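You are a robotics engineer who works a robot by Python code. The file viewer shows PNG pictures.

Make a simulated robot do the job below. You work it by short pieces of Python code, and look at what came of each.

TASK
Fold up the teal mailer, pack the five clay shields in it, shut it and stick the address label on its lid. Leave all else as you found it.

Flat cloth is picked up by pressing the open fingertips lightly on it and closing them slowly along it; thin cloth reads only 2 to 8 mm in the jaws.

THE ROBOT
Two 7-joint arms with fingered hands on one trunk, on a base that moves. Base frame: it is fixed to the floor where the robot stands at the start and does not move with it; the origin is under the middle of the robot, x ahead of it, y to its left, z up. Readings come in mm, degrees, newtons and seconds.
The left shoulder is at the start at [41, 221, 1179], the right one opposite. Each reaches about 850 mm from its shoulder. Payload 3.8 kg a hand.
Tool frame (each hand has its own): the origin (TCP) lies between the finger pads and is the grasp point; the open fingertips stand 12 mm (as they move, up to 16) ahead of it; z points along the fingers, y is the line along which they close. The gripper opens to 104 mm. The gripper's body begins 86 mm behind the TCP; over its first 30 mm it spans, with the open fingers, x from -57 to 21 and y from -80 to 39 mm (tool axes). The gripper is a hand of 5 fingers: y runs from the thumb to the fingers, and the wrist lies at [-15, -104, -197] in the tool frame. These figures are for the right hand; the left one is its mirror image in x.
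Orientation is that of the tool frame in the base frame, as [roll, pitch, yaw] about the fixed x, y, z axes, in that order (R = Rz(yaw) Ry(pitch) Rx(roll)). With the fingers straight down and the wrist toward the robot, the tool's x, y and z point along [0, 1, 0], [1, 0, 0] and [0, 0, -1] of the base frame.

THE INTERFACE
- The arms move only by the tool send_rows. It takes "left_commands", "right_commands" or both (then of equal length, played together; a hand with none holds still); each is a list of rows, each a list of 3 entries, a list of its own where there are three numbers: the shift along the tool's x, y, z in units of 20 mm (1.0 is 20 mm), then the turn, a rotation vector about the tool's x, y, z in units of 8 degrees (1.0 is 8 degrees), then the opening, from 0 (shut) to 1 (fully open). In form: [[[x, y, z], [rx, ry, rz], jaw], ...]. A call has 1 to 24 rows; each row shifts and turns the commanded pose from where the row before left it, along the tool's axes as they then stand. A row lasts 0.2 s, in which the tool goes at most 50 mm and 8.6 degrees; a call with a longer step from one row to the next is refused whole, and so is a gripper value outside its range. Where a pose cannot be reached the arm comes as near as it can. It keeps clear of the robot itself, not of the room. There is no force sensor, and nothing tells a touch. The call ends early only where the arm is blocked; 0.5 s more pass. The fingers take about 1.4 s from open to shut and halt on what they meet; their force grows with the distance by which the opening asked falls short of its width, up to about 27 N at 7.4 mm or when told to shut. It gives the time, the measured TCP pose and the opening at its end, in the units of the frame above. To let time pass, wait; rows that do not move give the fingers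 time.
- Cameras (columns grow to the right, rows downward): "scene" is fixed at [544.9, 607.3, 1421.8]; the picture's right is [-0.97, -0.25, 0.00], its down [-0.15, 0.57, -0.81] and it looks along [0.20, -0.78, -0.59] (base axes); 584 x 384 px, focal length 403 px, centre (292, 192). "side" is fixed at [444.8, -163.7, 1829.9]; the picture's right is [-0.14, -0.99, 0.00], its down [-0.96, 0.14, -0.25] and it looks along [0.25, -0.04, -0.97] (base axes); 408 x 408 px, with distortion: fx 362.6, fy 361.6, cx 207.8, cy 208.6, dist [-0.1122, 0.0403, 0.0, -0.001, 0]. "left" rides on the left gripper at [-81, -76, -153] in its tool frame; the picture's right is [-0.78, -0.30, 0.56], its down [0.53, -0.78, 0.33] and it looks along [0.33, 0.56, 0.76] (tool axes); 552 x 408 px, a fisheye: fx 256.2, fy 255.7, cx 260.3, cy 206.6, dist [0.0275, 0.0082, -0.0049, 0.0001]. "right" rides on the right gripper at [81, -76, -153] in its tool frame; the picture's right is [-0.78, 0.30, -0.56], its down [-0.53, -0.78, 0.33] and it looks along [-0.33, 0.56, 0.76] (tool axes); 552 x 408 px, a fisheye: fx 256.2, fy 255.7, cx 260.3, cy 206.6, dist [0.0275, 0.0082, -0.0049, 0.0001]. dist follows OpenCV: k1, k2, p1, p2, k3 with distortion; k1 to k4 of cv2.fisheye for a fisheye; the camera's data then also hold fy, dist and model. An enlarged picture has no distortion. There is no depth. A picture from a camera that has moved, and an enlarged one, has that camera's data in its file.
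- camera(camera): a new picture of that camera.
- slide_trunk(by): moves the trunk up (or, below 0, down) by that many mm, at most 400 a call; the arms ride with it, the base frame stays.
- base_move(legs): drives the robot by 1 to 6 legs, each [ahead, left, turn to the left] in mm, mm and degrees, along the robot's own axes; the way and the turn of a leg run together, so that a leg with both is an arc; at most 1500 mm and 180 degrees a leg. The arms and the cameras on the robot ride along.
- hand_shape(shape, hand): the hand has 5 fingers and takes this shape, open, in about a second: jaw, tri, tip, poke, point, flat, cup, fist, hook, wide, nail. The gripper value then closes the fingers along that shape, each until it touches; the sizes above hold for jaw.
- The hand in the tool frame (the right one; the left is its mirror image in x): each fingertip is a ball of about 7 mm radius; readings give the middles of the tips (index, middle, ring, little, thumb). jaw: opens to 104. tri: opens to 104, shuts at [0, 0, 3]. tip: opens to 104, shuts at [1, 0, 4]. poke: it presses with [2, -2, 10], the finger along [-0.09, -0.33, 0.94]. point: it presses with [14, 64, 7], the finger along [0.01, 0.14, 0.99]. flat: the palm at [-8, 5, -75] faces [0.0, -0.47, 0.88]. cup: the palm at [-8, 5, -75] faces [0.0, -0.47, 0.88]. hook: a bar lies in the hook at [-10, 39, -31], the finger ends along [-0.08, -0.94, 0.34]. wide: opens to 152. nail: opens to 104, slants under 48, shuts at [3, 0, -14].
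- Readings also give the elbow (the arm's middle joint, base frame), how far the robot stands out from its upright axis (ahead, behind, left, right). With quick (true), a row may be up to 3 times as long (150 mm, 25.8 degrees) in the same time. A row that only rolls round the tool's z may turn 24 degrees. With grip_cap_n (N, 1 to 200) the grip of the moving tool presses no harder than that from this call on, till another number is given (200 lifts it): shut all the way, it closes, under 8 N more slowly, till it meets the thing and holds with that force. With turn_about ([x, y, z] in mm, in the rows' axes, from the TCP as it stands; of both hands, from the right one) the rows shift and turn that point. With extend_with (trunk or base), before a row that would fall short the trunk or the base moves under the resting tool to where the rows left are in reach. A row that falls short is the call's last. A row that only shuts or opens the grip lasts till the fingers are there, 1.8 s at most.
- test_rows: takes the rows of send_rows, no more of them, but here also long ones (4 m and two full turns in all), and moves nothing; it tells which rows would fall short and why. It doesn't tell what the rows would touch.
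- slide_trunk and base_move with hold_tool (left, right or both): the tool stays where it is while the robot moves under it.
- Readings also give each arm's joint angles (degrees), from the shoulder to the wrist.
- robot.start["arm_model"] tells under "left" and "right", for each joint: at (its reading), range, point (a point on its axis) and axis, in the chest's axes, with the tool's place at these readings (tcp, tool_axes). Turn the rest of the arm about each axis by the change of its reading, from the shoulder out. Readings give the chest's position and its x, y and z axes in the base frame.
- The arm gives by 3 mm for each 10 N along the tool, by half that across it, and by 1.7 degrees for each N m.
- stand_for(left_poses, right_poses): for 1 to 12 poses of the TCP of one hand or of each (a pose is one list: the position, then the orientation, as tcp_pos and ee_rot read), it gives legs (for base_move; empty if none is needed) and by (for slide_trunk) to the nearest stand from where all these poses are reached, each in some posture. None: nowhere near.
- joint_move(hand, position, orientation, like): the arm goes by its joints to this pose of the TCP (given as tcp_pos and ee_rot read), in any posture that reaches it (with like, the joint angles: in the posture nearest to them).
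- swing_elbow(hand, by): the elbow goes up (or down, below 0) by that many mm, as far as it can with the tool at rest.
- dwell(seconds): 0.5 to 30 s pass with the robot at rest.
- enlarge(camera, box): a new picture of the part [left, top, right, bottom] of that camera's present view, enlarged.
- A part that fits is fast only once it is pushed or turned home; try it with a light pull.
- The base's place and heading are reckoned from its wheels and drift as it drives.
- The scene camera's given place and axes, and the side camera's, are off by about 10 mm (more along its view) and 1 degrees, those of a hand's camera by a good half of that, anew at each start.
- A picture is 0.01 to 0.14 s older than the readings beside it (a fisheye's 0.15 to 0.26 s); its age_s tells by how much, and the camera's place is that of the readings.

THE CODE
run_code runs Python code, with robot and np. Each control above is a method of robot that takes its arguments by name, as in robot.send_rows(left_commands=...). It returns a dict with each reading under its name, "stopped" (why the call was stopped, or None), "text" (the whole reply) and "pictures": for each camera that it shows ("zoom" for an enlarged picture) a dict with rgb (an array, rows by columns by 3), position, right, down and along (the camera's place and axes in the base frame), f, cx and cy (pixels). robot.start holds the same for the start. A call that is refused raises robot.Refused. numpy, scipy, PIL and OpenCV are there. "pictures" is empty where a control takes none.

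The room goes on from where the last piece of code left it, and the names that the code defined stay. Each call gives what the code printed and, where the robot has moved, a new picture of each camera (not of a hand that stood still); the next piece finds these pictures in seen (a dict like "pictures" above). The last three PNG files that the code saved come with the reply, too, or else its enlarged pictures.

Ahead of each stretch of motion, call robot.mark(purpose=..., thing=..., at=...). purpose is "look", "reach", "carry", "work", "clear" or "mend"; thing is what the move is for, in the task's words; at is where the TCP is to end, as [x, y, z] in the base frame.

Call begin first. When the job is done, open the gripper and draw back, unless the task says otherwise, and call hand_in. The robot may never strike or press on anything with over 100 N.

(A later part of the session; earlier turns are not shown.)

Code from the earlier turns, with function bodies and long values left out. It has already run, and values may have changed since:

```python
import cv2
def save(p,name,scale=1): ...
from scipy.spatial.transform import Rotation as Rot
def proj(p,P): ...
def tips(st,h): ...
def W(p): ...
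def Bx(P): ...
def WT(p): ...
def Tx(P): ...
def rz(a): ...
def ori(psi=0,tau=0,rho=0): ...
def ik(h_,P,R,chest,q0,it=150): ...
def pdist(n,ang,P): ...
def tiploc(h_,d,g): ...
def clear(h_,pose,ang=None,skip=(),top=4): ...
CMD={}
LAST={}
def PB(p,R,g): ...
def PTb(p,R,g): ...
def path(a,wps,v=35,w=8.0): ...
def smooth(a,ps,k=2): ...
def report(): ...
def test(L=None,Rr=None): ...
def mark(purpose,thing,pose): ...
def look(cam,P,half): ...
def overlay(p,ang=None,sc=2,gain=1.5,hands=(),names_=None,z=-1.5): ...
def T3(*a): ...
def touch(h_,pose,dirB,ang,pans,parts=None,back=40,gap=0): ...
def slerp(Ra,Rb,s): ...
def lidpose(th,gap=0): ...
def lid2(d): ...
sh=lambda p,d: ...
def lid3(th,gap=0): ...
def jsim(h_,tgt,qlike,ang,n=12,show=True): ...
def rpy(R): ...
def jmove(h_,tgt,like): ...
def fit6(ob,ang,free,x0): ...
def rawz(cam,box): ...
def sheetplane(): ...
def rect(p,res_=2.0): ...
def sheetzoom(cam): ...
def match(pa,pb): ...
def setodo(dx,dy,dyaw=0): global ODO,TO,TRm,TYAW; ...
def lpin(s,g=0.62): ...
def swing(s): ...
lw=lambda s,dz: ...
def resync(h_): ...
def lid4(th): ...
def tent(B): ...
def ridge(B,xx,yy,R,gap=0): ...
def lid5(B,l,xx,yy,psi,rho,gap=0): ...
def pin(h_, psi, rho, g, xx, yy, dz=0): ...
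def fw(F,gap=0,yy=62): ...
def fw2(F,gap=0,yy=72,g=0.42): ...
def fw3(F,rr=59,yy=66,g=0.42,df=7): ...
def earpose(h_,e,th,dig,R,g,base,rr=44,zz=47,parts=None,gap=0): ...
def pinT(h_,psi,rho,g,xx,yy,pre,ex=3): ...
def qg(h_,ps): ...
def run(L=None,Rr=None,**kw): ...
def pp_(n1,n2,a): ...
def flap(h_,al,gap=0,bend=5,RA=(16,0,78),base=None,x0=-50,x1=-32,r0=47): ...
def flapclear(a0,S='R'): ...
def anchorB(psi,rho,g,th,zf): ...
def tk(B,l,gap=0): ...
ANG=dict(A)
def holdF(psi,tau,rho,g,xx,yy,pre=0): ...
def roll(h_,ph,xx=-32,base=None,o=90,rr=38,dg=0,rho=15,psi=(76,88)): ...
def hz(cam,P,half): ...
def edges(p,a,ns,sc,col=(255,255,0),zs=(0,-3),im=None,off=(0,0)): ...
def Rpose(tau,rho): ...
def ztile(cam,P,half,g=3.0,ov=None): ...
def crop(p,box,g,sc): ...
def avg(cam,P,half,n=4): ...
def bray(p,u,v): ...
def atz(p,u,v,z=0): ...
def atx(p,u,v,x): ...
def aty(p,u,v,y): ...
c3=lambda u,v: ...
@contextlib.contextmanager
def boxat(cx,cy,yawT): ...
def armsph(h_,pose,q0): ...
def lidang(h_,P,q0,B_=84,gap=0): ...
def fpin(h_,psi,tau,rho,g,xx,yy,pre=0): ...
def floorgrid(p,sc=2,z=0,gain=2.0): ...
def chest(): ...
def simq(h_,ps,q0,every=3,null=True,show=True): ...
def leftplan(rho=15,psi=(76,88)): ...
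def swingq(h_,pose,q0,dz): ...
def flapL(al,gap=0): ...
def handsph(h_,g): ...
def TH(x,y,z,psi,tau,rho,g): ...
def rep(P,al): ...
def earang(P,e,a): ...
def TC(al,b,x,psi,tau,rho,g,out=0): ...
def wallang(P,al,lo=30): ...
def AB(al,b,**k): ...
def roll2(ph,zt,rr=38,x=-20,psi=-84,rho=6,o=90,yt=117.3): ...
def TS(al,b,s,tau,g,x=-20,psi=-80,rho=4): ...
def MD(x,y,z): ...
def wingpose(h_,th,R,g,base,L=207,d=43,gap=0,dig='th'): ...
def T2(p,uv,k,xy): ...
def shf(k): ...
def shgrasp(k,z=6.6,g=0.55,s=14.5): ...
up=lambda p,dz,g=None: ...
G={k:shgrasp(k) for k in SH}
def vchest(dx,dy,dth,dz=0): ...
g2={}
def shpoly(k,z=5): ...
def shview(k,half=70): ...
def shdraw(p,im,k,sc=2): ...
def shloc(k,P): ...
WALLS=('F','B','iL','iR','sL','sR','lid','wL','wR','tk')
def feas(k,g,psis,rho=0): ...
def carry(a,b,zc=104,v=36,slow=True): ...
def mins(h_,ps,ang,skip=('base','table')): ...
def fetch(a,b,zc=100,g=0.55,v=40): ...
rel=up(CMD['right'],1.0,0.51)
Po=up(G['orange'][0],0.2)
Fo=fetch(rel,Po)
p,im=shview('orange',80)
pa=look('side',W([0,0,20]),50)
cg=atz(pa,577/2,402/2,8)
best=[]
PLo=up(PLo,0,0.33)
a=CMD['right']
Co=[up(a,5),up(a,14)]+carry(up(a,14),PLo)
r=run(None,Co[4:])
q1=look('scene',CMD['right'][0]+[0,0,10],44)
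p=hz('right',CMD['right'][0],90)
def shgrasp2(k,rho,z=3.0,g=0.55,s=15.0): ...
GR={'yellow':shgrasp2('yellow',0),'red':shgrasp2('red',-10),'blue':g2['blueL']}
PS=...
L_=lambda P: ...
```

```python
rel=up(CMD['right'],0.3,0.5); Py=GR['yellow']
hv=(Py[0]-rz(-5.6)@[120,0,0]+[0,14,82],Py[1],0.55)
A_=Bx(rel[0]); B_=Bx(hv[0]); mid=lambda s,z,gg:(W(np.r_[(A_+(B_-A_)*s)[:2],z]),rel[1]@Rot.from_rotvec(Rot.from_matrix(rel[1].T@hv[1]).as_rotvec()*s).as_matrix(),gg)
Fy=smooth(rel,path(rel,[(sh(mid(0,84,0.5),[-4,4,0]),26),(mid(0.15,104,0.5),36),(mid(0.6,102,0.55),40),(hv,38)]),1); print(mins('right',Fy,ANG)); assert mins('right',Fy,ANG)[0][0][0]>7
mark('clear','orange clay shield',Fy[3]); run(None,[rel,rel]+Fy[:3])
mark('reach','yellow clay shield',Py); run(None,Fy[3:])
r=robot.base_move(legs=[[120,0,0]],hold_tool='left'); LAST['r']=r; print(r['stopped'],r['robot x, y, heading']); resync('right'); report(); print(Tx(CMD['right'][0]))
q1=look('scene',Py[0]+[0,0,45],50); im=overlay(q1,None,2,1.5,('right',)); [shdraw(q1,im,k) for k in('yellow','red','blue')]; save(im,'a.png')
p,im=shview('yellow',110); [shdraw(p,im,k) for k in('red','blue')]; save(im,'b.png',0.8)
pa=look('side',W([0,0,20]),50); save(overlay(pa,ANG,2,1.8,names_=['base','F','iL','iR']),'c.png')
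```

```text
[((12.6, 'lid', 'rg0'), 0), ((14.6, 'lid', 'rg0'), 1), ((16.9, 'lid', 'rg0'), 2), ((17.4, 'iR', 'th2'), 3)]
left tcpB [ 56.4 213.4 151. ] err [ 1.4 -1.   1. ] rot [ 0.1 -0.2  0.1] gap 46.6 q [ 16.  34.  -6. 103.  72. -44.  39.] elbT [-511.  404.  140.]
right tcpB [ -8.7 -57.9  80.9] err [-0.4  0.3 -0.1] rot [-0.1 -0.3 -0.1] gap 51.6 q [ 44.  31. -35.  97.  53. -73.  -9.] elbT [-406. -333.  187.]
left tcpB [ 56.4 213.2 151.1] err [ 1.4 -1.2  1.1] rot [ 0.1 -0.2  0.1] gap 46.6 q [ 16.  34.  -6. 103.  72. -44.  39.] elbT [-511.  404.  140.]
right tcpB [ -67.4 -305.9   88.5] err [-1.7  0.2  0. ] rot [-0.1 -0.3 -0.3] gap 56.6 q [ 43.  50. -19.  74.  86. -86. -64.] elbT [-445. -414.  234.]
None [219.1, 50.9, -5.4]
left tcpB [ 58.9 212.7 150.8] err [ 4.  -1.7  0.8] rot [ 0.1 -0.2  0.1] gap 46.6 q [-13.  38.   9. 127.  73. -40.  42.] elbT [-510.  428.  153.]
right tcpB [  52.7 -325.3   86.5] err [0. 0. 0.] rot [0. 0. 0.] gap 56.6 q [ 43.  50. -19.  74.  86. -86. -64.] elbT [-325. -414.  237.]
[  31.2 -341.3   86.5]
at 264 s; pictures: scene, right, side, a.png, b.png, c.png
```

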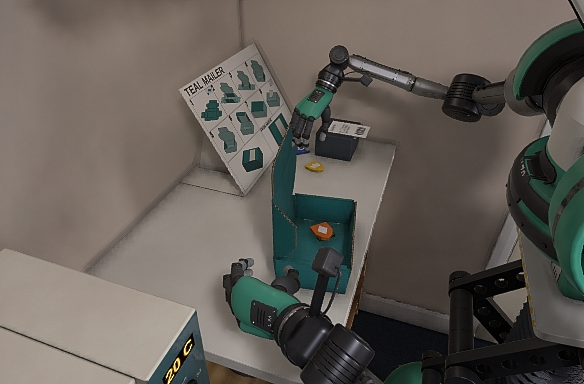

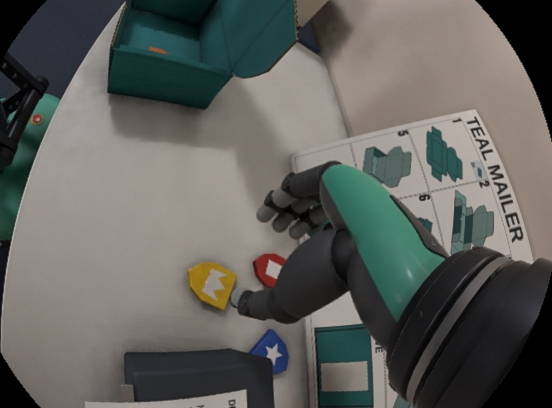

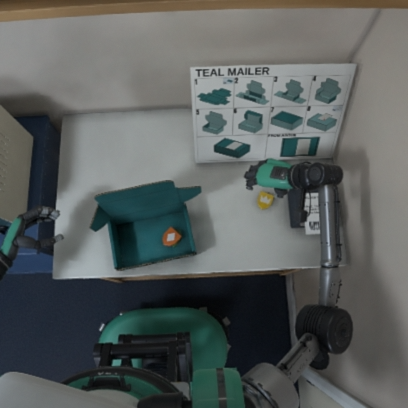

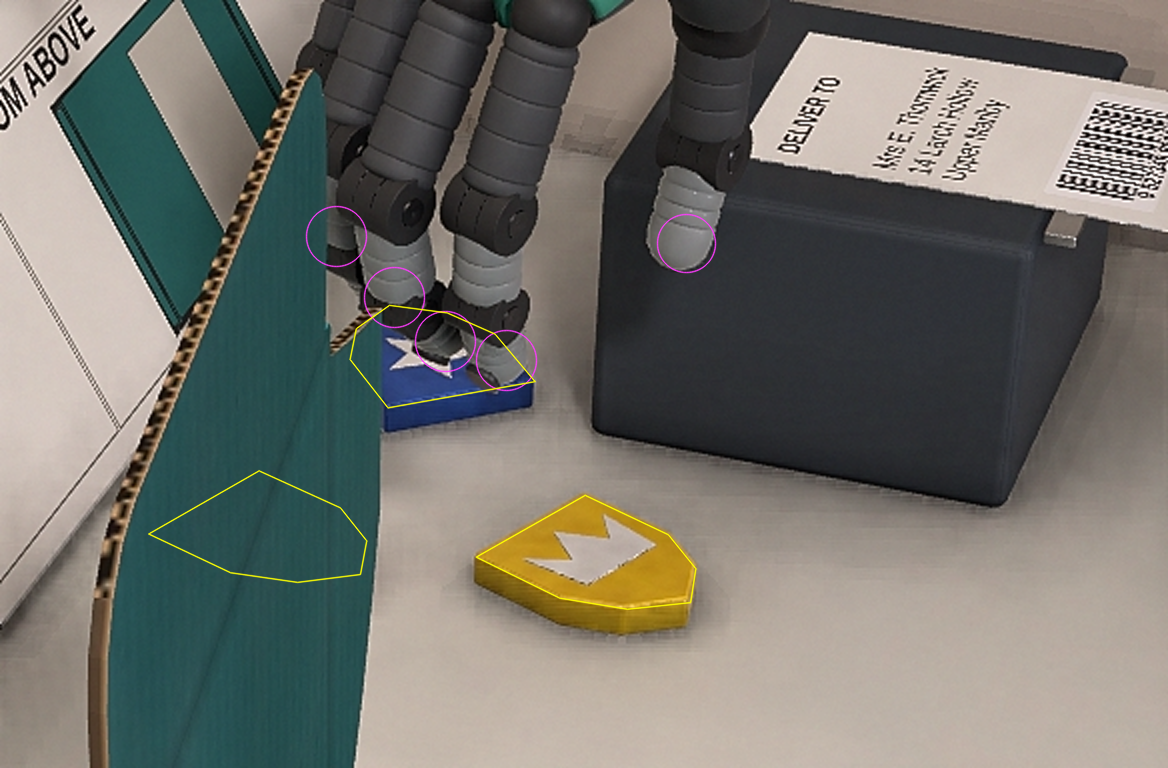

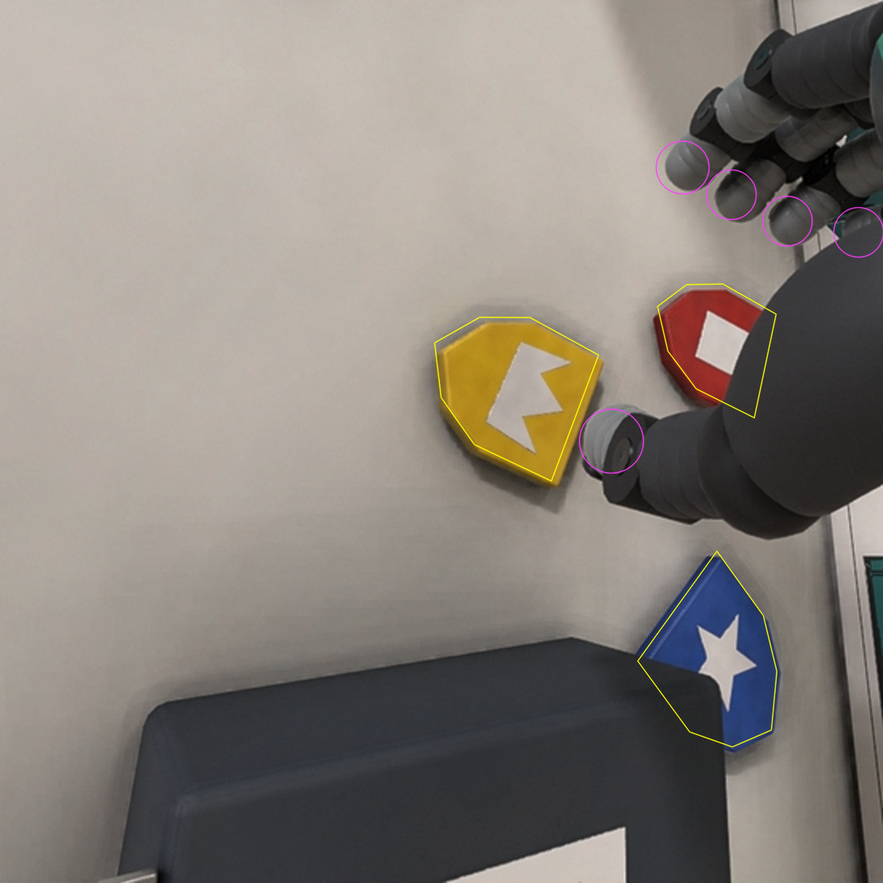

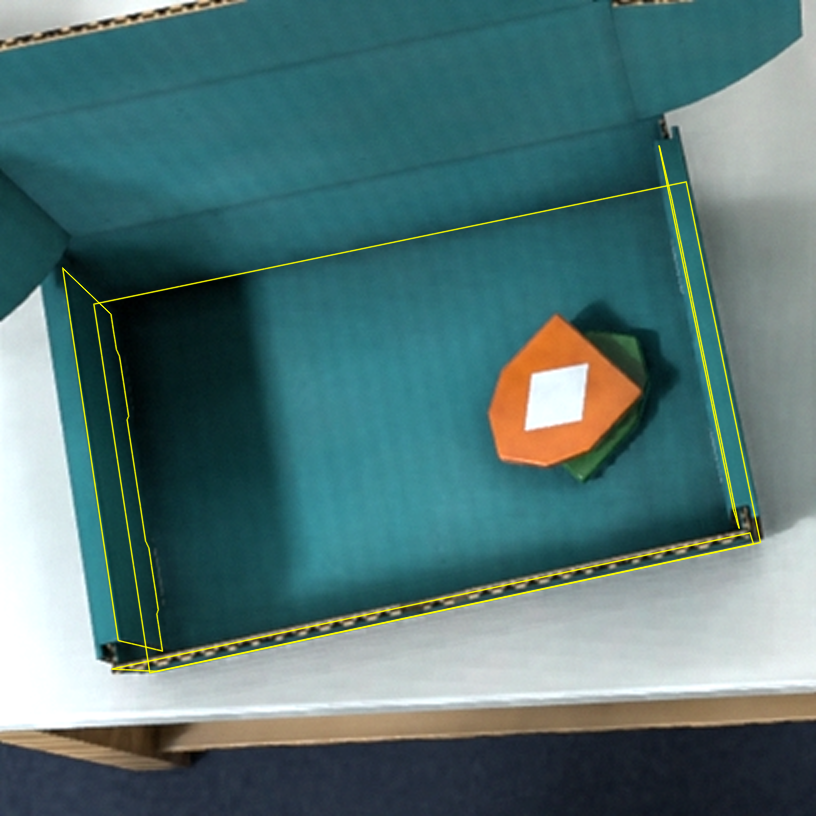

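```python
resync('left')
ofs=np.array([-0.8,-1.3,0]); Py=(GR['yellow'][0]+ofs,GR['yellow'][1],0.55)
ps=path(CMD['right'],[(up(Py,50),24),(up(Py,26),24)])+[up(Py,12),up(Py,4),Py]; print(mins('right',ps,None))
mark('reach','yellow clay shield',Py); run(None,ps)
r=run(None,[up(Py,0,0.33)],grip_cap_n=7); print(np.round(Tx(tips(r,'right')),1)); zg=Tx(r['right_tcp_pos'])[2]
q1=look('scene',CMD['right'][0]+[0,0,20],40); save(overlay(q1,None,2,1.5),'a.png')
p,im=shview('yellow',80); save(im,'b.png',0.7)
PLy=sh(PLo,[-1,-0.5,8.0+(zg-7.6)-0.4]); a=CMD['right']
Cy=[up(a,5),up(a,14)]+carry(up(a,14),PLy); print(mins('right',Cy,ANG)); o=simq('right',Cy,r['right_joint angles'],5)
```

```text
[((17.9, 'disp', 'th0'), 5), ((18.5, 'disp', 'th0'), 4), ((20.6, 'disp', 'th0'), 3), ((22.1, 'disp', 'th1'), 2)]
left tcpB [ 56.5 214.3 151. ] err [-2.4  1.6  0.2] rot [ 0.  -0.  -0.1] gap 46.6 q [-13.  38.   9. 127.  73. -40.  42.] elbT [-509.  429.  152.]
right tcpB [  48.2 -342.4    8.5] err [-2.5 -1.   2. ] rot [ 0.2 -0.1  0.1] gap 56.6 q [ 41.  46. -20.  63.  84. -81. -76.] elbT [-322. -401.  217.]
left tcpB [ 56.5 214.3 151. ] err [-2.4  1.6  0.2] rot [ 0.  -0.  -0.1] gap 46.6 q [-13.  38.   9. 127.  73. -40.  42.] elbT [-508.  427.  152.]
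right tcpB [  48.2 -342.4    8.7] err [-2.5 -1.   2.2] rot [ 0.2 -0.1  0.1] gap 38.3 q [ 41.  46. -20.  63.  84. -81. -76.] elbT [-322. -401.  217.]
[[  34.6 -332.6    5. ]
 [  50.7 -337.9    5.3]
 [  62.6 -350.6    8.1]
 [  77.  -354.2   21.2]
 [  19.2 -383.1    6. ]]
[((-0.7, 'wR', 'rg0'), 9), ((2.3, 'wR', 'rg0'), 10), ((7.8, 'iR', 'lt1'), 18), ((8.4, 'iR', 'lt1'), 17)]
0 [  51. -341.   11.] [ 42.  47. -23.  63.  86. -80. -75.] dq 2 e 0 elb [-321. -404.  222.]
5 [  43. -300.   89.] [ 43.  58. -29.  82.  93. -76. -57.] dq 8 e 0 elb [-344. -439.  256.]
10 [  10. -134.  104.] [ 40.  61. -38. 117.  73. -63.  -7.] dq 11 e 0 elb [-358. -447.  258.]
15 [ -5. -57.  49.] [ 40.  54. -51. 122.  52. -60.  12.] dq 2 e 0 elb [-344. -423.  227.]
18 [ -5. -57.  27.] [ 39.  54. -53. 120.  50. -57.  12.] dq 0 e 0 elb [-346. -421.  224.]
at 267 s; pictures: scene, right, side, a.png, b.png
```

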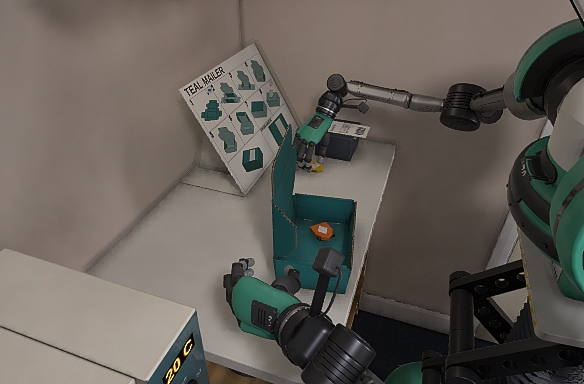

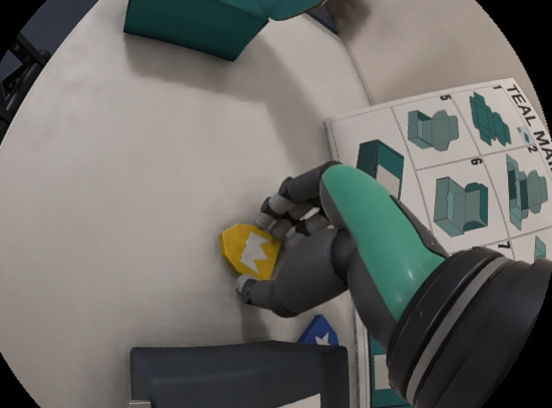

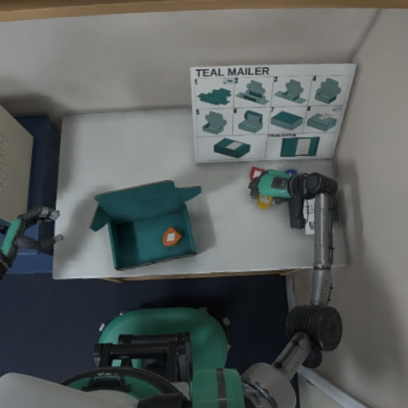

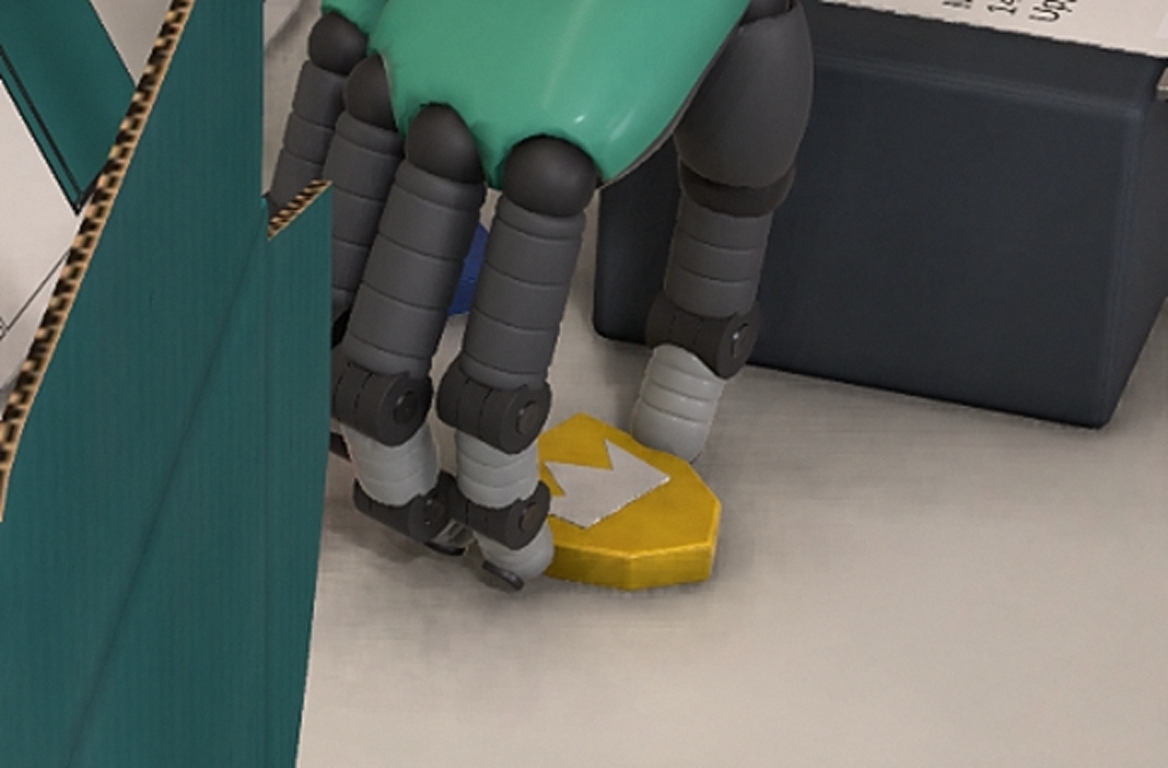

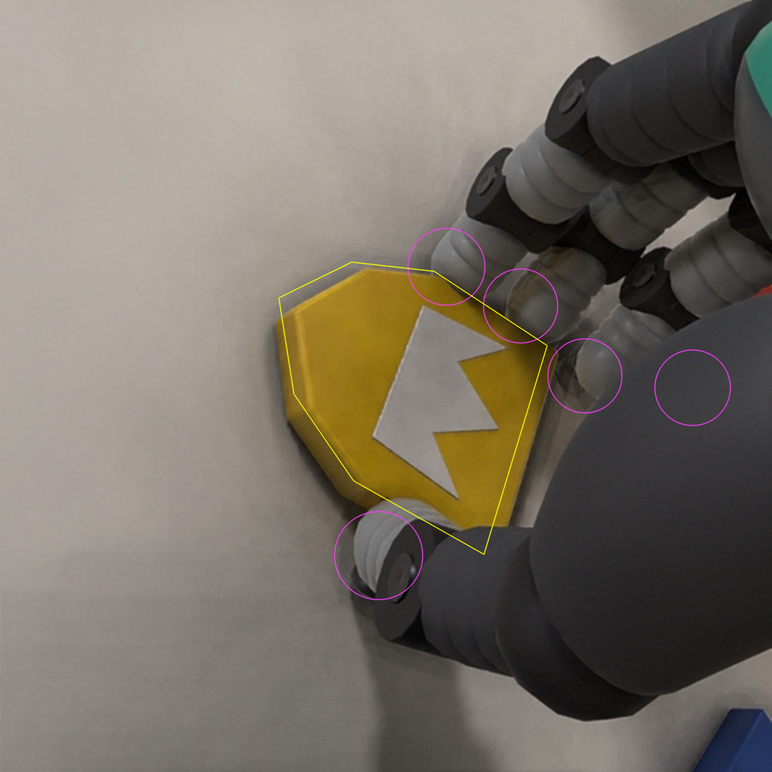

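```python
def via(a,b,pts,g=None,v=38):
    # pts: (boxpoint, share of the turn, speed)
    rv=Rot.from_matrix(a[1].T@b[1]).as_rotvec()
    return path(a,[((W(p),a[1]@Rot.from_rotvec(rv*s).as_matrix(),a[2] if g is None else g),vv) for p,s,vv in pts])
def carry2(a,b,mids,z1=70):
    A_=Bx(a[0]); B_=Bx(b[0]); g=a[2]; d=np.array(mids[0][0][:2])-A_[:2]; d=d/np.linalg.norm(d)*12
    ps=via(a,b,[([*(A_[:2]+d),z1],0.03,24)]+mids+[([B_[0]-3,B_[1],B_[2]+58],1,26),([*B_[:2],B_[2]+22],1,24)])
    return smooth(a,ps,1)+[up(b,10,g),up(b,3,g),up(b,0,g)]
a=CMD['right']; E=np.array([-2.5,-1,1.2]); PLy=sh(PLo,np.array([-1,-0.5,8.0+1.0])-E+[0,-1.3,0])
Cy=[up(a,5),up(a,14)]+carry2(up(a,14),PLy,[([20,-275,102],0.25,36),([-18,-170,106],0.65,36),([-14,-80,106],0.97,34)]); print(len(Cy),mins('right',Cy,ANG)); assert mins('right',Cy,ANG)[0][0][0]>7
mark('carry','yellow clay shield',PLy); r=run(None,Cy[:3])
q1=look('scene',CMD['right'][0]+[0,0,10],40); save(overlay(q1,None,2,1.5,('right',)),'a.png')
p=hz('right',CMD['right'][0],80); save(overlay(p,None,1.5,1.3,('right',)),'b.png')
```

```text
21 [((7.4, 'iR', 'lt1'), 20), ((7.9, 'iR', 'lt1'), 19), ((8.9, 'iR', 'lt1'), 18), ((11.3, 'iR', 'lt1'), 17)]
left tcpB [ 56.5 214.4 151. ] err [-2.5  1.7  0.2] rot [ 0.  -0.  -0.1] gap 46.6 q [-13.  38.   9. 127.  73. -40.  42.] elbT [-508.  427.  152.]
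right tcpB [  47.8 -338.    38.1] err [-1.2 -0.1  1.1] rot [-0.1 -0.3 -0.1] gap 36.4 q [ 40.  48. -19.  68.  85. -83. -71.] elbT [-327. -408.  223.]
at 268 s; pictures: scene, right, side, a.png, b.png
```

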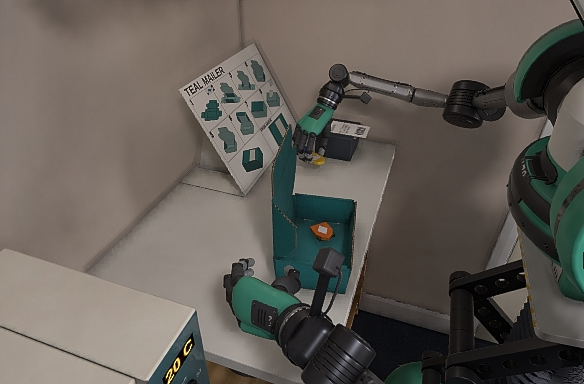

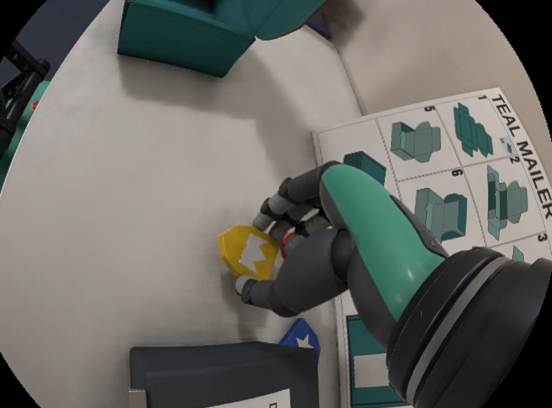

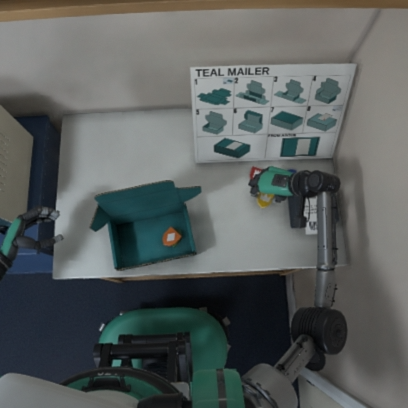

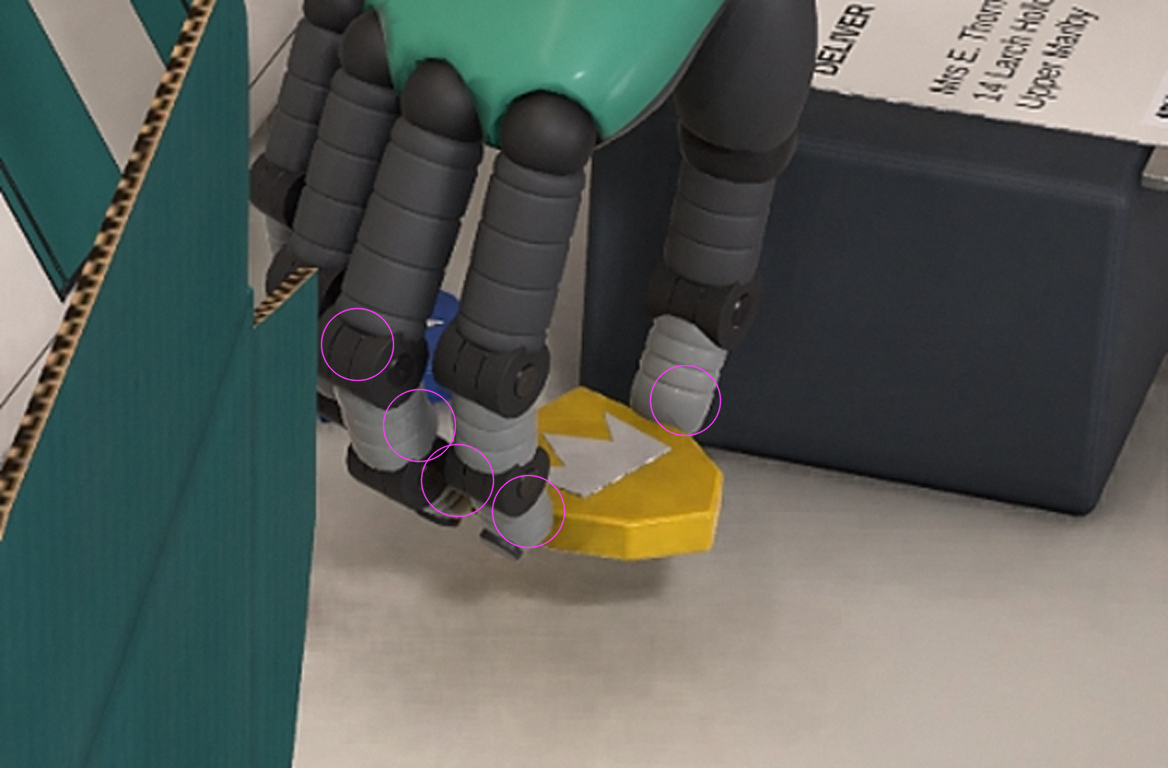

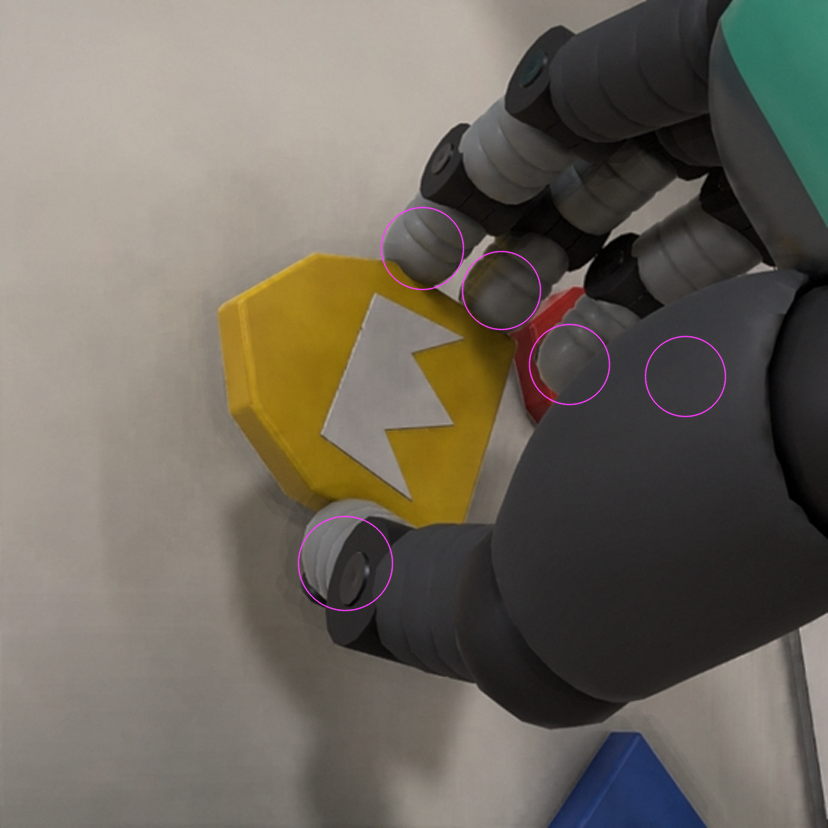

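```python
r=run(None,Cy[3:]); print(np.round(Bx(tips(r,'right')),1))
q1=look('scene',CMD['right'][0]+[0,0,5],40); save(overlay(q1,None,2,1.9),'a.png')
p=hz('right',CMD['right'][0],90); save(overlay(p,None,1.5,1.8,('right',)),'b.png')
```

```text
left tcpB [ 56.3 214.5 151.2] err [-2.7  1.8  0.4] rot [ 0.  -0.2 -0.1] gap 46.6 q [-13.  38.   9. 127.  73. -40.  42.] elbT [-508.  427.  152.]
right tcpB [ -3.7 -56.9  27.4] err [-1.3  0.6  1.3] rot [ 0.1 -0.   0.2] gap 37.4 q [ 23.  43. -34. 120.  46. -67.   1.] elbT [-376. -384.  167.]
[[ 14.2 -37.   23.7]
 [ 23.6 -50.9  23.2]
 [ 28.8 -67.   26.7]
 [ 39.3 -77.5  39.8]
 [-26.7 -72.   24.4]]
at 272 s; pictures: scene, right, side, a.png, b.png
```

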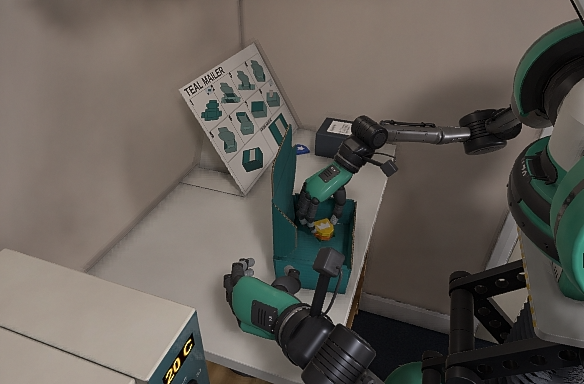

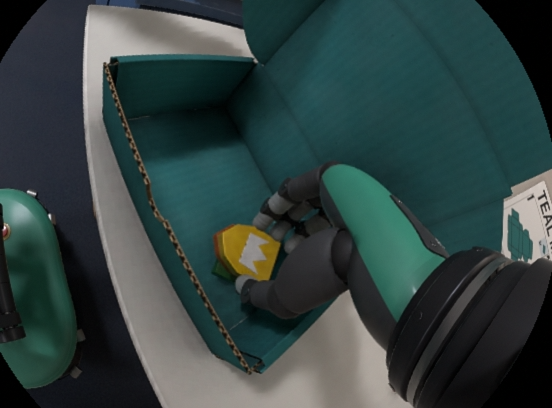

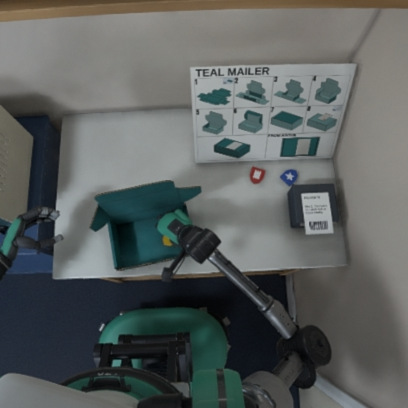

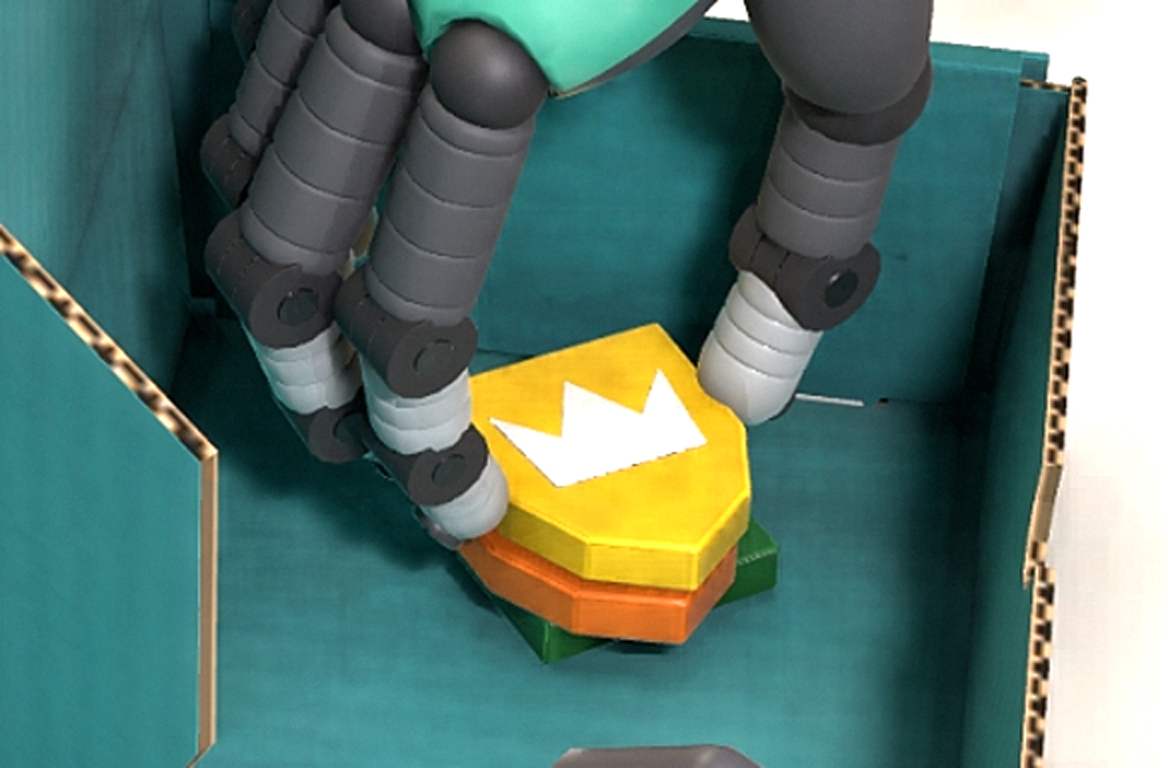

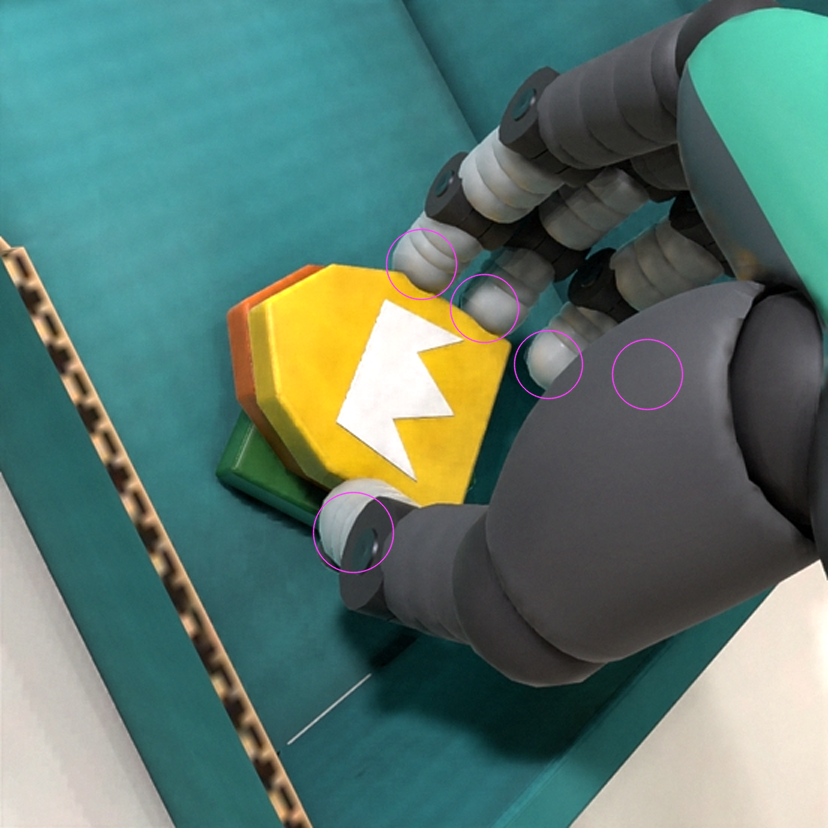

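```python
s1=avg('side',WT([157,-160,0]),24,2); s2=avg('scene',WT([157,-160,0]),26,2); s3=avg('side',WT([150,-360,0]),30,2)
def shd(p,sc=2):
    im=overlay(p,None,sc,1.5); V=WT([[157,-573,-3],[157,-156,-3],[305,-156,263]]); V=np.vstack([np.linspace(V[0],V[1],9),np.linspace(V[1],V[2],9)])
    cv2.polylines(im,[np.round((proj(p,V)*sc-.5)*8).astype(np.int32)],False,(255,0,0),1,cv2.LINE_AA,3); return im
save(np.hstack([shd(s1),shd(s3)]),'a.png',0.8); save(shd(s2),'b.png',0.8)
for rho in(-10,-15,-20):
  for g in(0.5,0.55):
    P=shgrasp2('red',rho,g=g,s=16.5); print(rho,g,clear('right',P,None,('table',),2),np.round([Tx(P[0]+P[1]@tiploc('right',d,.38))[2] for d in('th','ix','md','rg')],1),np.round(ik('right',P[0],P[1],chest(),[50,40,-20,60,80,-70,-80])[0]))
```

```text
-10 0.5 [(4.6, 'sheet', 'lt2'), (50.2, 'disp', 'th0')] [ 5.3  3.   5.3 12.1] [ 55.  39. -34.  48.  84. -71. -85.]
-10 0.55 [(4.0, 'sheet', 'lt2'), (49.7, 'disp', 'th0')] [ 5.3  3.   5.3 12.1] [ 55.  39. -34.  48.  84. -71. -85.]
-15 0.5 [(7.5, 'sheet', 'rg2'), (50.1, 'disp', 'th0')] [ 6.1  3.   6.8 14.9] [ 50.  41. -31.  56.  82. -67. -83.]
-15 0.55 [(6.6, 'sheet', 'rg2'), (49.6, 'disp', 'th0')] [ 6.1  3.   6.8 14.9] [ 50.  41. -31.  56.  82. -67. -83.]
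-20 0.5 [(9.6, 'sheet', 'rg2'), (50.7, 'disp', 'th0')] [ 6.8  3.   8.2 17.5] [ 45.  43. -28.  63.  80. -62. -83.]
-20 0.55 [(8.7, 'sheet', 'rg2'), (50.2, 'disp', 'th0')] [ 6.8  3.   8.2 17.5] [ 45.  43. -28.  63.  80. -62. -83.]
at 272 s; pictures: a.png, b.png
```

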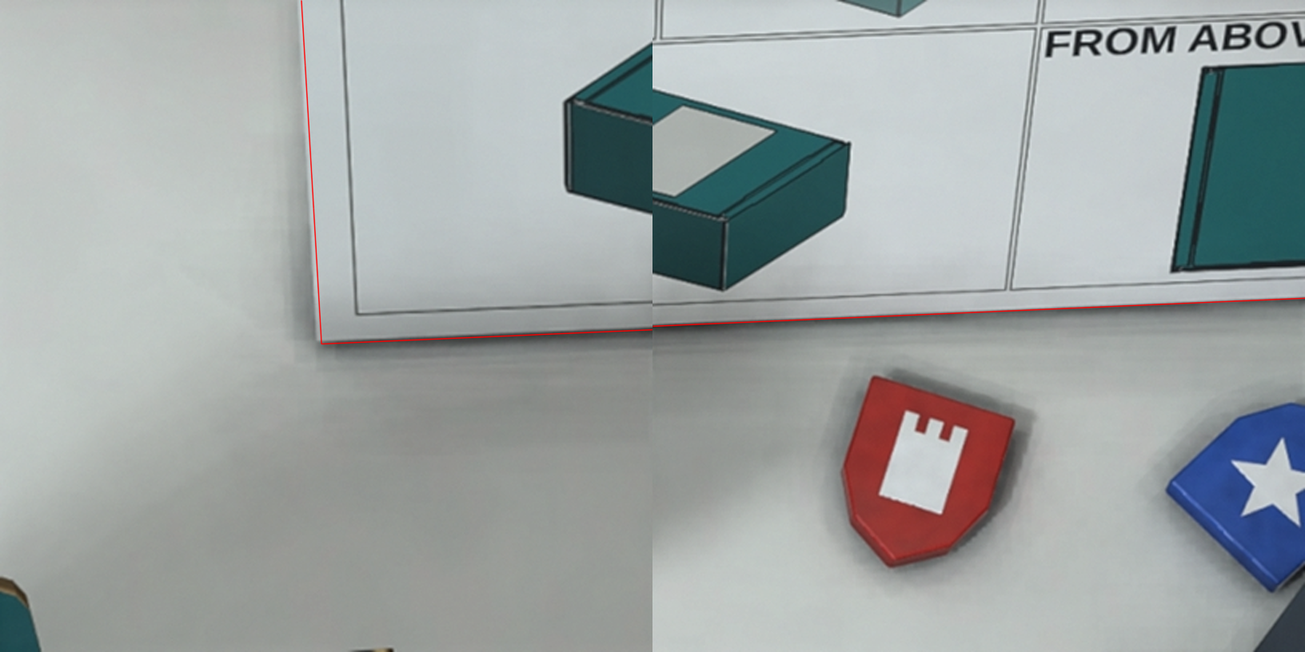

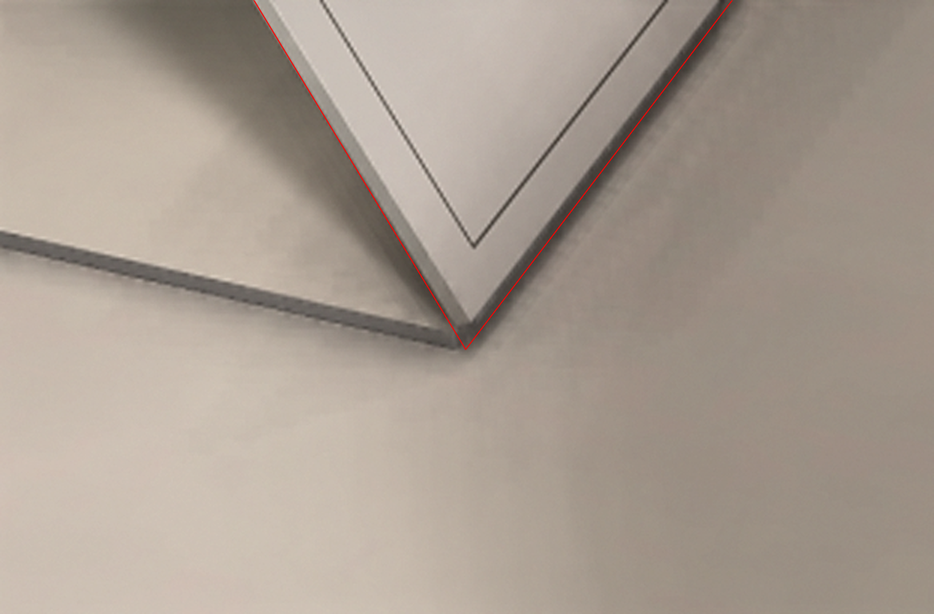

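```python
def shgrasp2(k,rho,z=3.0,g=0.55,s=15.0):
    m,u=shf(k); psi=(np.degrees(np.arctan2(u[1],u[0]))+90)%180; R=ori(psi,0.13*abs(rho),rho)
    ti,tm,tt=[R@tiploc('right',d,0.38) for d in('ix','md','th')]
    c=((ti+tm)/2+tt)/2; c[:2]+=(((ti+tm)/2-c)@np.r_[u,0])*u; p=np.r_[m+u*s,0]-c; p[2]=z-ti[2]
    return PTb(p,R,g),psi
Pr,psr=shgrasp2('red',-11,z=2.0,g=0.53,s=15.5); Pr=(Pr[0]+[-0.5,-1.3,0],Pr[1],Pr[2])
print(clear('right',Pr,None,('table',),2),np.round([Tx(Pr[0]+Pr[1]@tiploc('right',d,.38))[2] for d in('th','ix','md','rg')],1))
locr=shloc('red',Pr)
for psi in(-30,-15,0,15):
    R=ori(psi,0.13*11,-11); bb=None
    for yy in range(66,30,-2):
        for xx in range(-20,20,2):
            P=PB([xx,yy,10],R,0.5); S,N=handsph('right',0.5); Q=Bx(P[0]+S[:,:3]@P[1].T); d=min((pdist(n,ANG,Q)-S[:,3]).min() for n in WALLS)
            if d>=7.5 and(bb is None or d>bb[0]): bb=(d,xx,yy)
        if bb: break
    P=PB([bb[1],bb[2],10],R,0.5); V=Bx(P[0]+locr@P[1].T); print(psi,bb,np.round(V.min(0)),np.round(V.max(0)),clear('right',P,ANG,('base','table'),2))
rel=up(CMD['right'],0.3,0.5)
Fr=smooth(rel,via(rel,Pr,[([-9,-54,85],0,26),([-16,-85,106],0.1,34),([-18,-170,106],0.35,40),([40,-280,100],0.8,40),([Bx(Pr[0])[0]-8,Bx(Pr[0])[1],62],1,34),([Bx(Pr[0])[0]-2,Bx(Pr[0])[1],32],1,24)]),1)
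Fr=[(p[0],p[1],0.5 if i<4 else 0.54) for i,p in enumerate(Fr)]+[up(Pr,12,.54),up(Pr,4,.54),up(Pr,0,.54)]
print(len(Fr),mins('right',Fr,ANG)); o=simq('right',Fr,LAST['r']['right_joint angles'],6); test(None,Fr)
```

```text
[(4.4, 'sheet', 'lt2'), (45.7, 'disp', 'th0')] [ 2.5  2.   4.6 11.7]
-30 (np.float64(8.951468864557171), -18, 44) [-44.  17.   9.] [ 6. 72.  9.] [(9.0, 'iL', 'th0'), (9.0, 'sL', 'th0')]
-15 (np.float64(9.22896250381876), -14, 50) [-38.  27.   9.] [ 9. 81.  9.] [(9.2, 'iL', 'th0'), (9.2, 'sL', 'th0')]
0 (np.float64(9.167834624421104), -10, 58) [-30.  40.   9.] [12. 91.  9.] [(9.2, 'iL', 'th0'), (9.2, 'sL', 'th0')]
15 (np.float64(9.100905240607439), -2, 50) [-23.  27.   9.] [24. 82.  9.] [(9.1, 'iL', 'ix0'), (9.1, 'sL', 'ix0')]
21 [((4.3, 'sheet', 'lt2'), 20), ((6.3, 'sheet', 'lt2'), 19), ((10.2, 'sheet', 'lt2'), 18), ((12.1, 'lid', 'rg0'), 0)]
0 [ -5. -56.  46.] [ 26.  44. -35. 121.  47. -68.   3.] dq 3 e 0 elb [-368. -391.  175.]
6 [ -17. -142.  106.] [ 31.  67. -32. 124.  73. -60.  -9.] dq 7 e 0 elb [-388. -462.  269.]
12 [  61. -294.   90.] [ 41.  60. -30.  87.  92. -67. -60.] dq 8 e 0 elb [-353. -444.  259.]
18 [ 131. -337.   18.] [ 55.  41. -35.  49.  88. -70. -86.] dq 3 e 0 elb [-273. -378.  243.]
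20 [ 131. -337.    6.] [ 55.  40. -34.  47.  88. -70. -87.] dq 1 e 0 elb [-272. -373.  239.]
right 21 every row is in reach
right fingertips at the last pose, as now bent (base frame): [[799.0, -344.0, 808.0], [814.0, -352.0, 811.0], [825.0, -363.0, 818.0], [837.0, -367.0, 833.0], [779.0, -394.0, 808.0]]
at 272 s; pictures: scene, side
```

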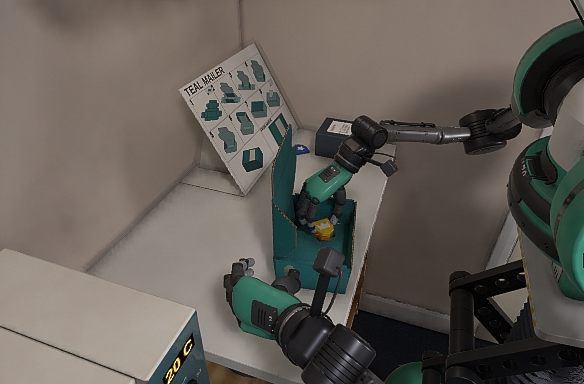

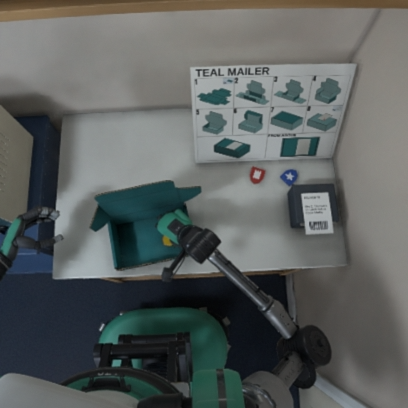

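```python
mark('clear','yellow clay shield',Fr[2]); run(None,[rel,rel]+Fr[:3])
mark('reach','red clay shield',Pr); r=run(None,Fr[3:-2]+[up(Pr,10,.54)])
q1=avg('side',Pr[0]+[20,0,20],30,2); im=overlay(q1,None,2,1.6,('right',)); shdraw(q1,im,'red'); save(im,'a.png')
q1=look('scene',Pr[0]+[20,0,30],36); im=overlay(q1,None,2,1.6,('right',)); shdraw(q1,im,'red'); save(im,'b.png',0.8)
p,im=shview('red',90); save(im,'c.png',0.8); print(np.round(Tx(tips(r,'right')),1))
```

```text
left tcpB [ 56.3 214.3 151.1] err [-2.6  1.6  0.3] rot [ 0. -0. -0.] gap 46.6 q [-13.  38.   9. 127.  73. -40.  42.] elbT [-508.  427.  152.]
right tcpB [-11.2 -59.1  83.9] err [-1.9 -0.9  1.2] rot [ 0.2 -0.  -0.1] gap 51.7 q [ 27.  44. -31. 126.  50. -74.   4.] elbT [-363. -394.  183.]
left tcpB [ 56.3 214.3 151.1] err [-2.6  1.6  0.3] rot [ 0. -0. -0.] gap 46.6 q [-13.  38.   9. 127.  73. -40.  42.] elbT [-509.  427.  153.]
right tcpB [ 131.4 -336.5   18.3] err [0.2 0.5 2.4] rot [ 0.2 -0.1  0. ] gap 55.4 q [ 52.  37. -25.  50.  80. -74. -86.] elbT [-274. -366.  228.]
[[ 118.3 -304.8   14.3]
 [ 133.6 -310.5   17.3]
 [ 149.  -316.1   25.2]
 [ 160.  -318.9   39.3]
 [  98.5 -373.1   14.4]]
at 278 s; pictures: scene, right, side, a.png, b.png, c.png
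```

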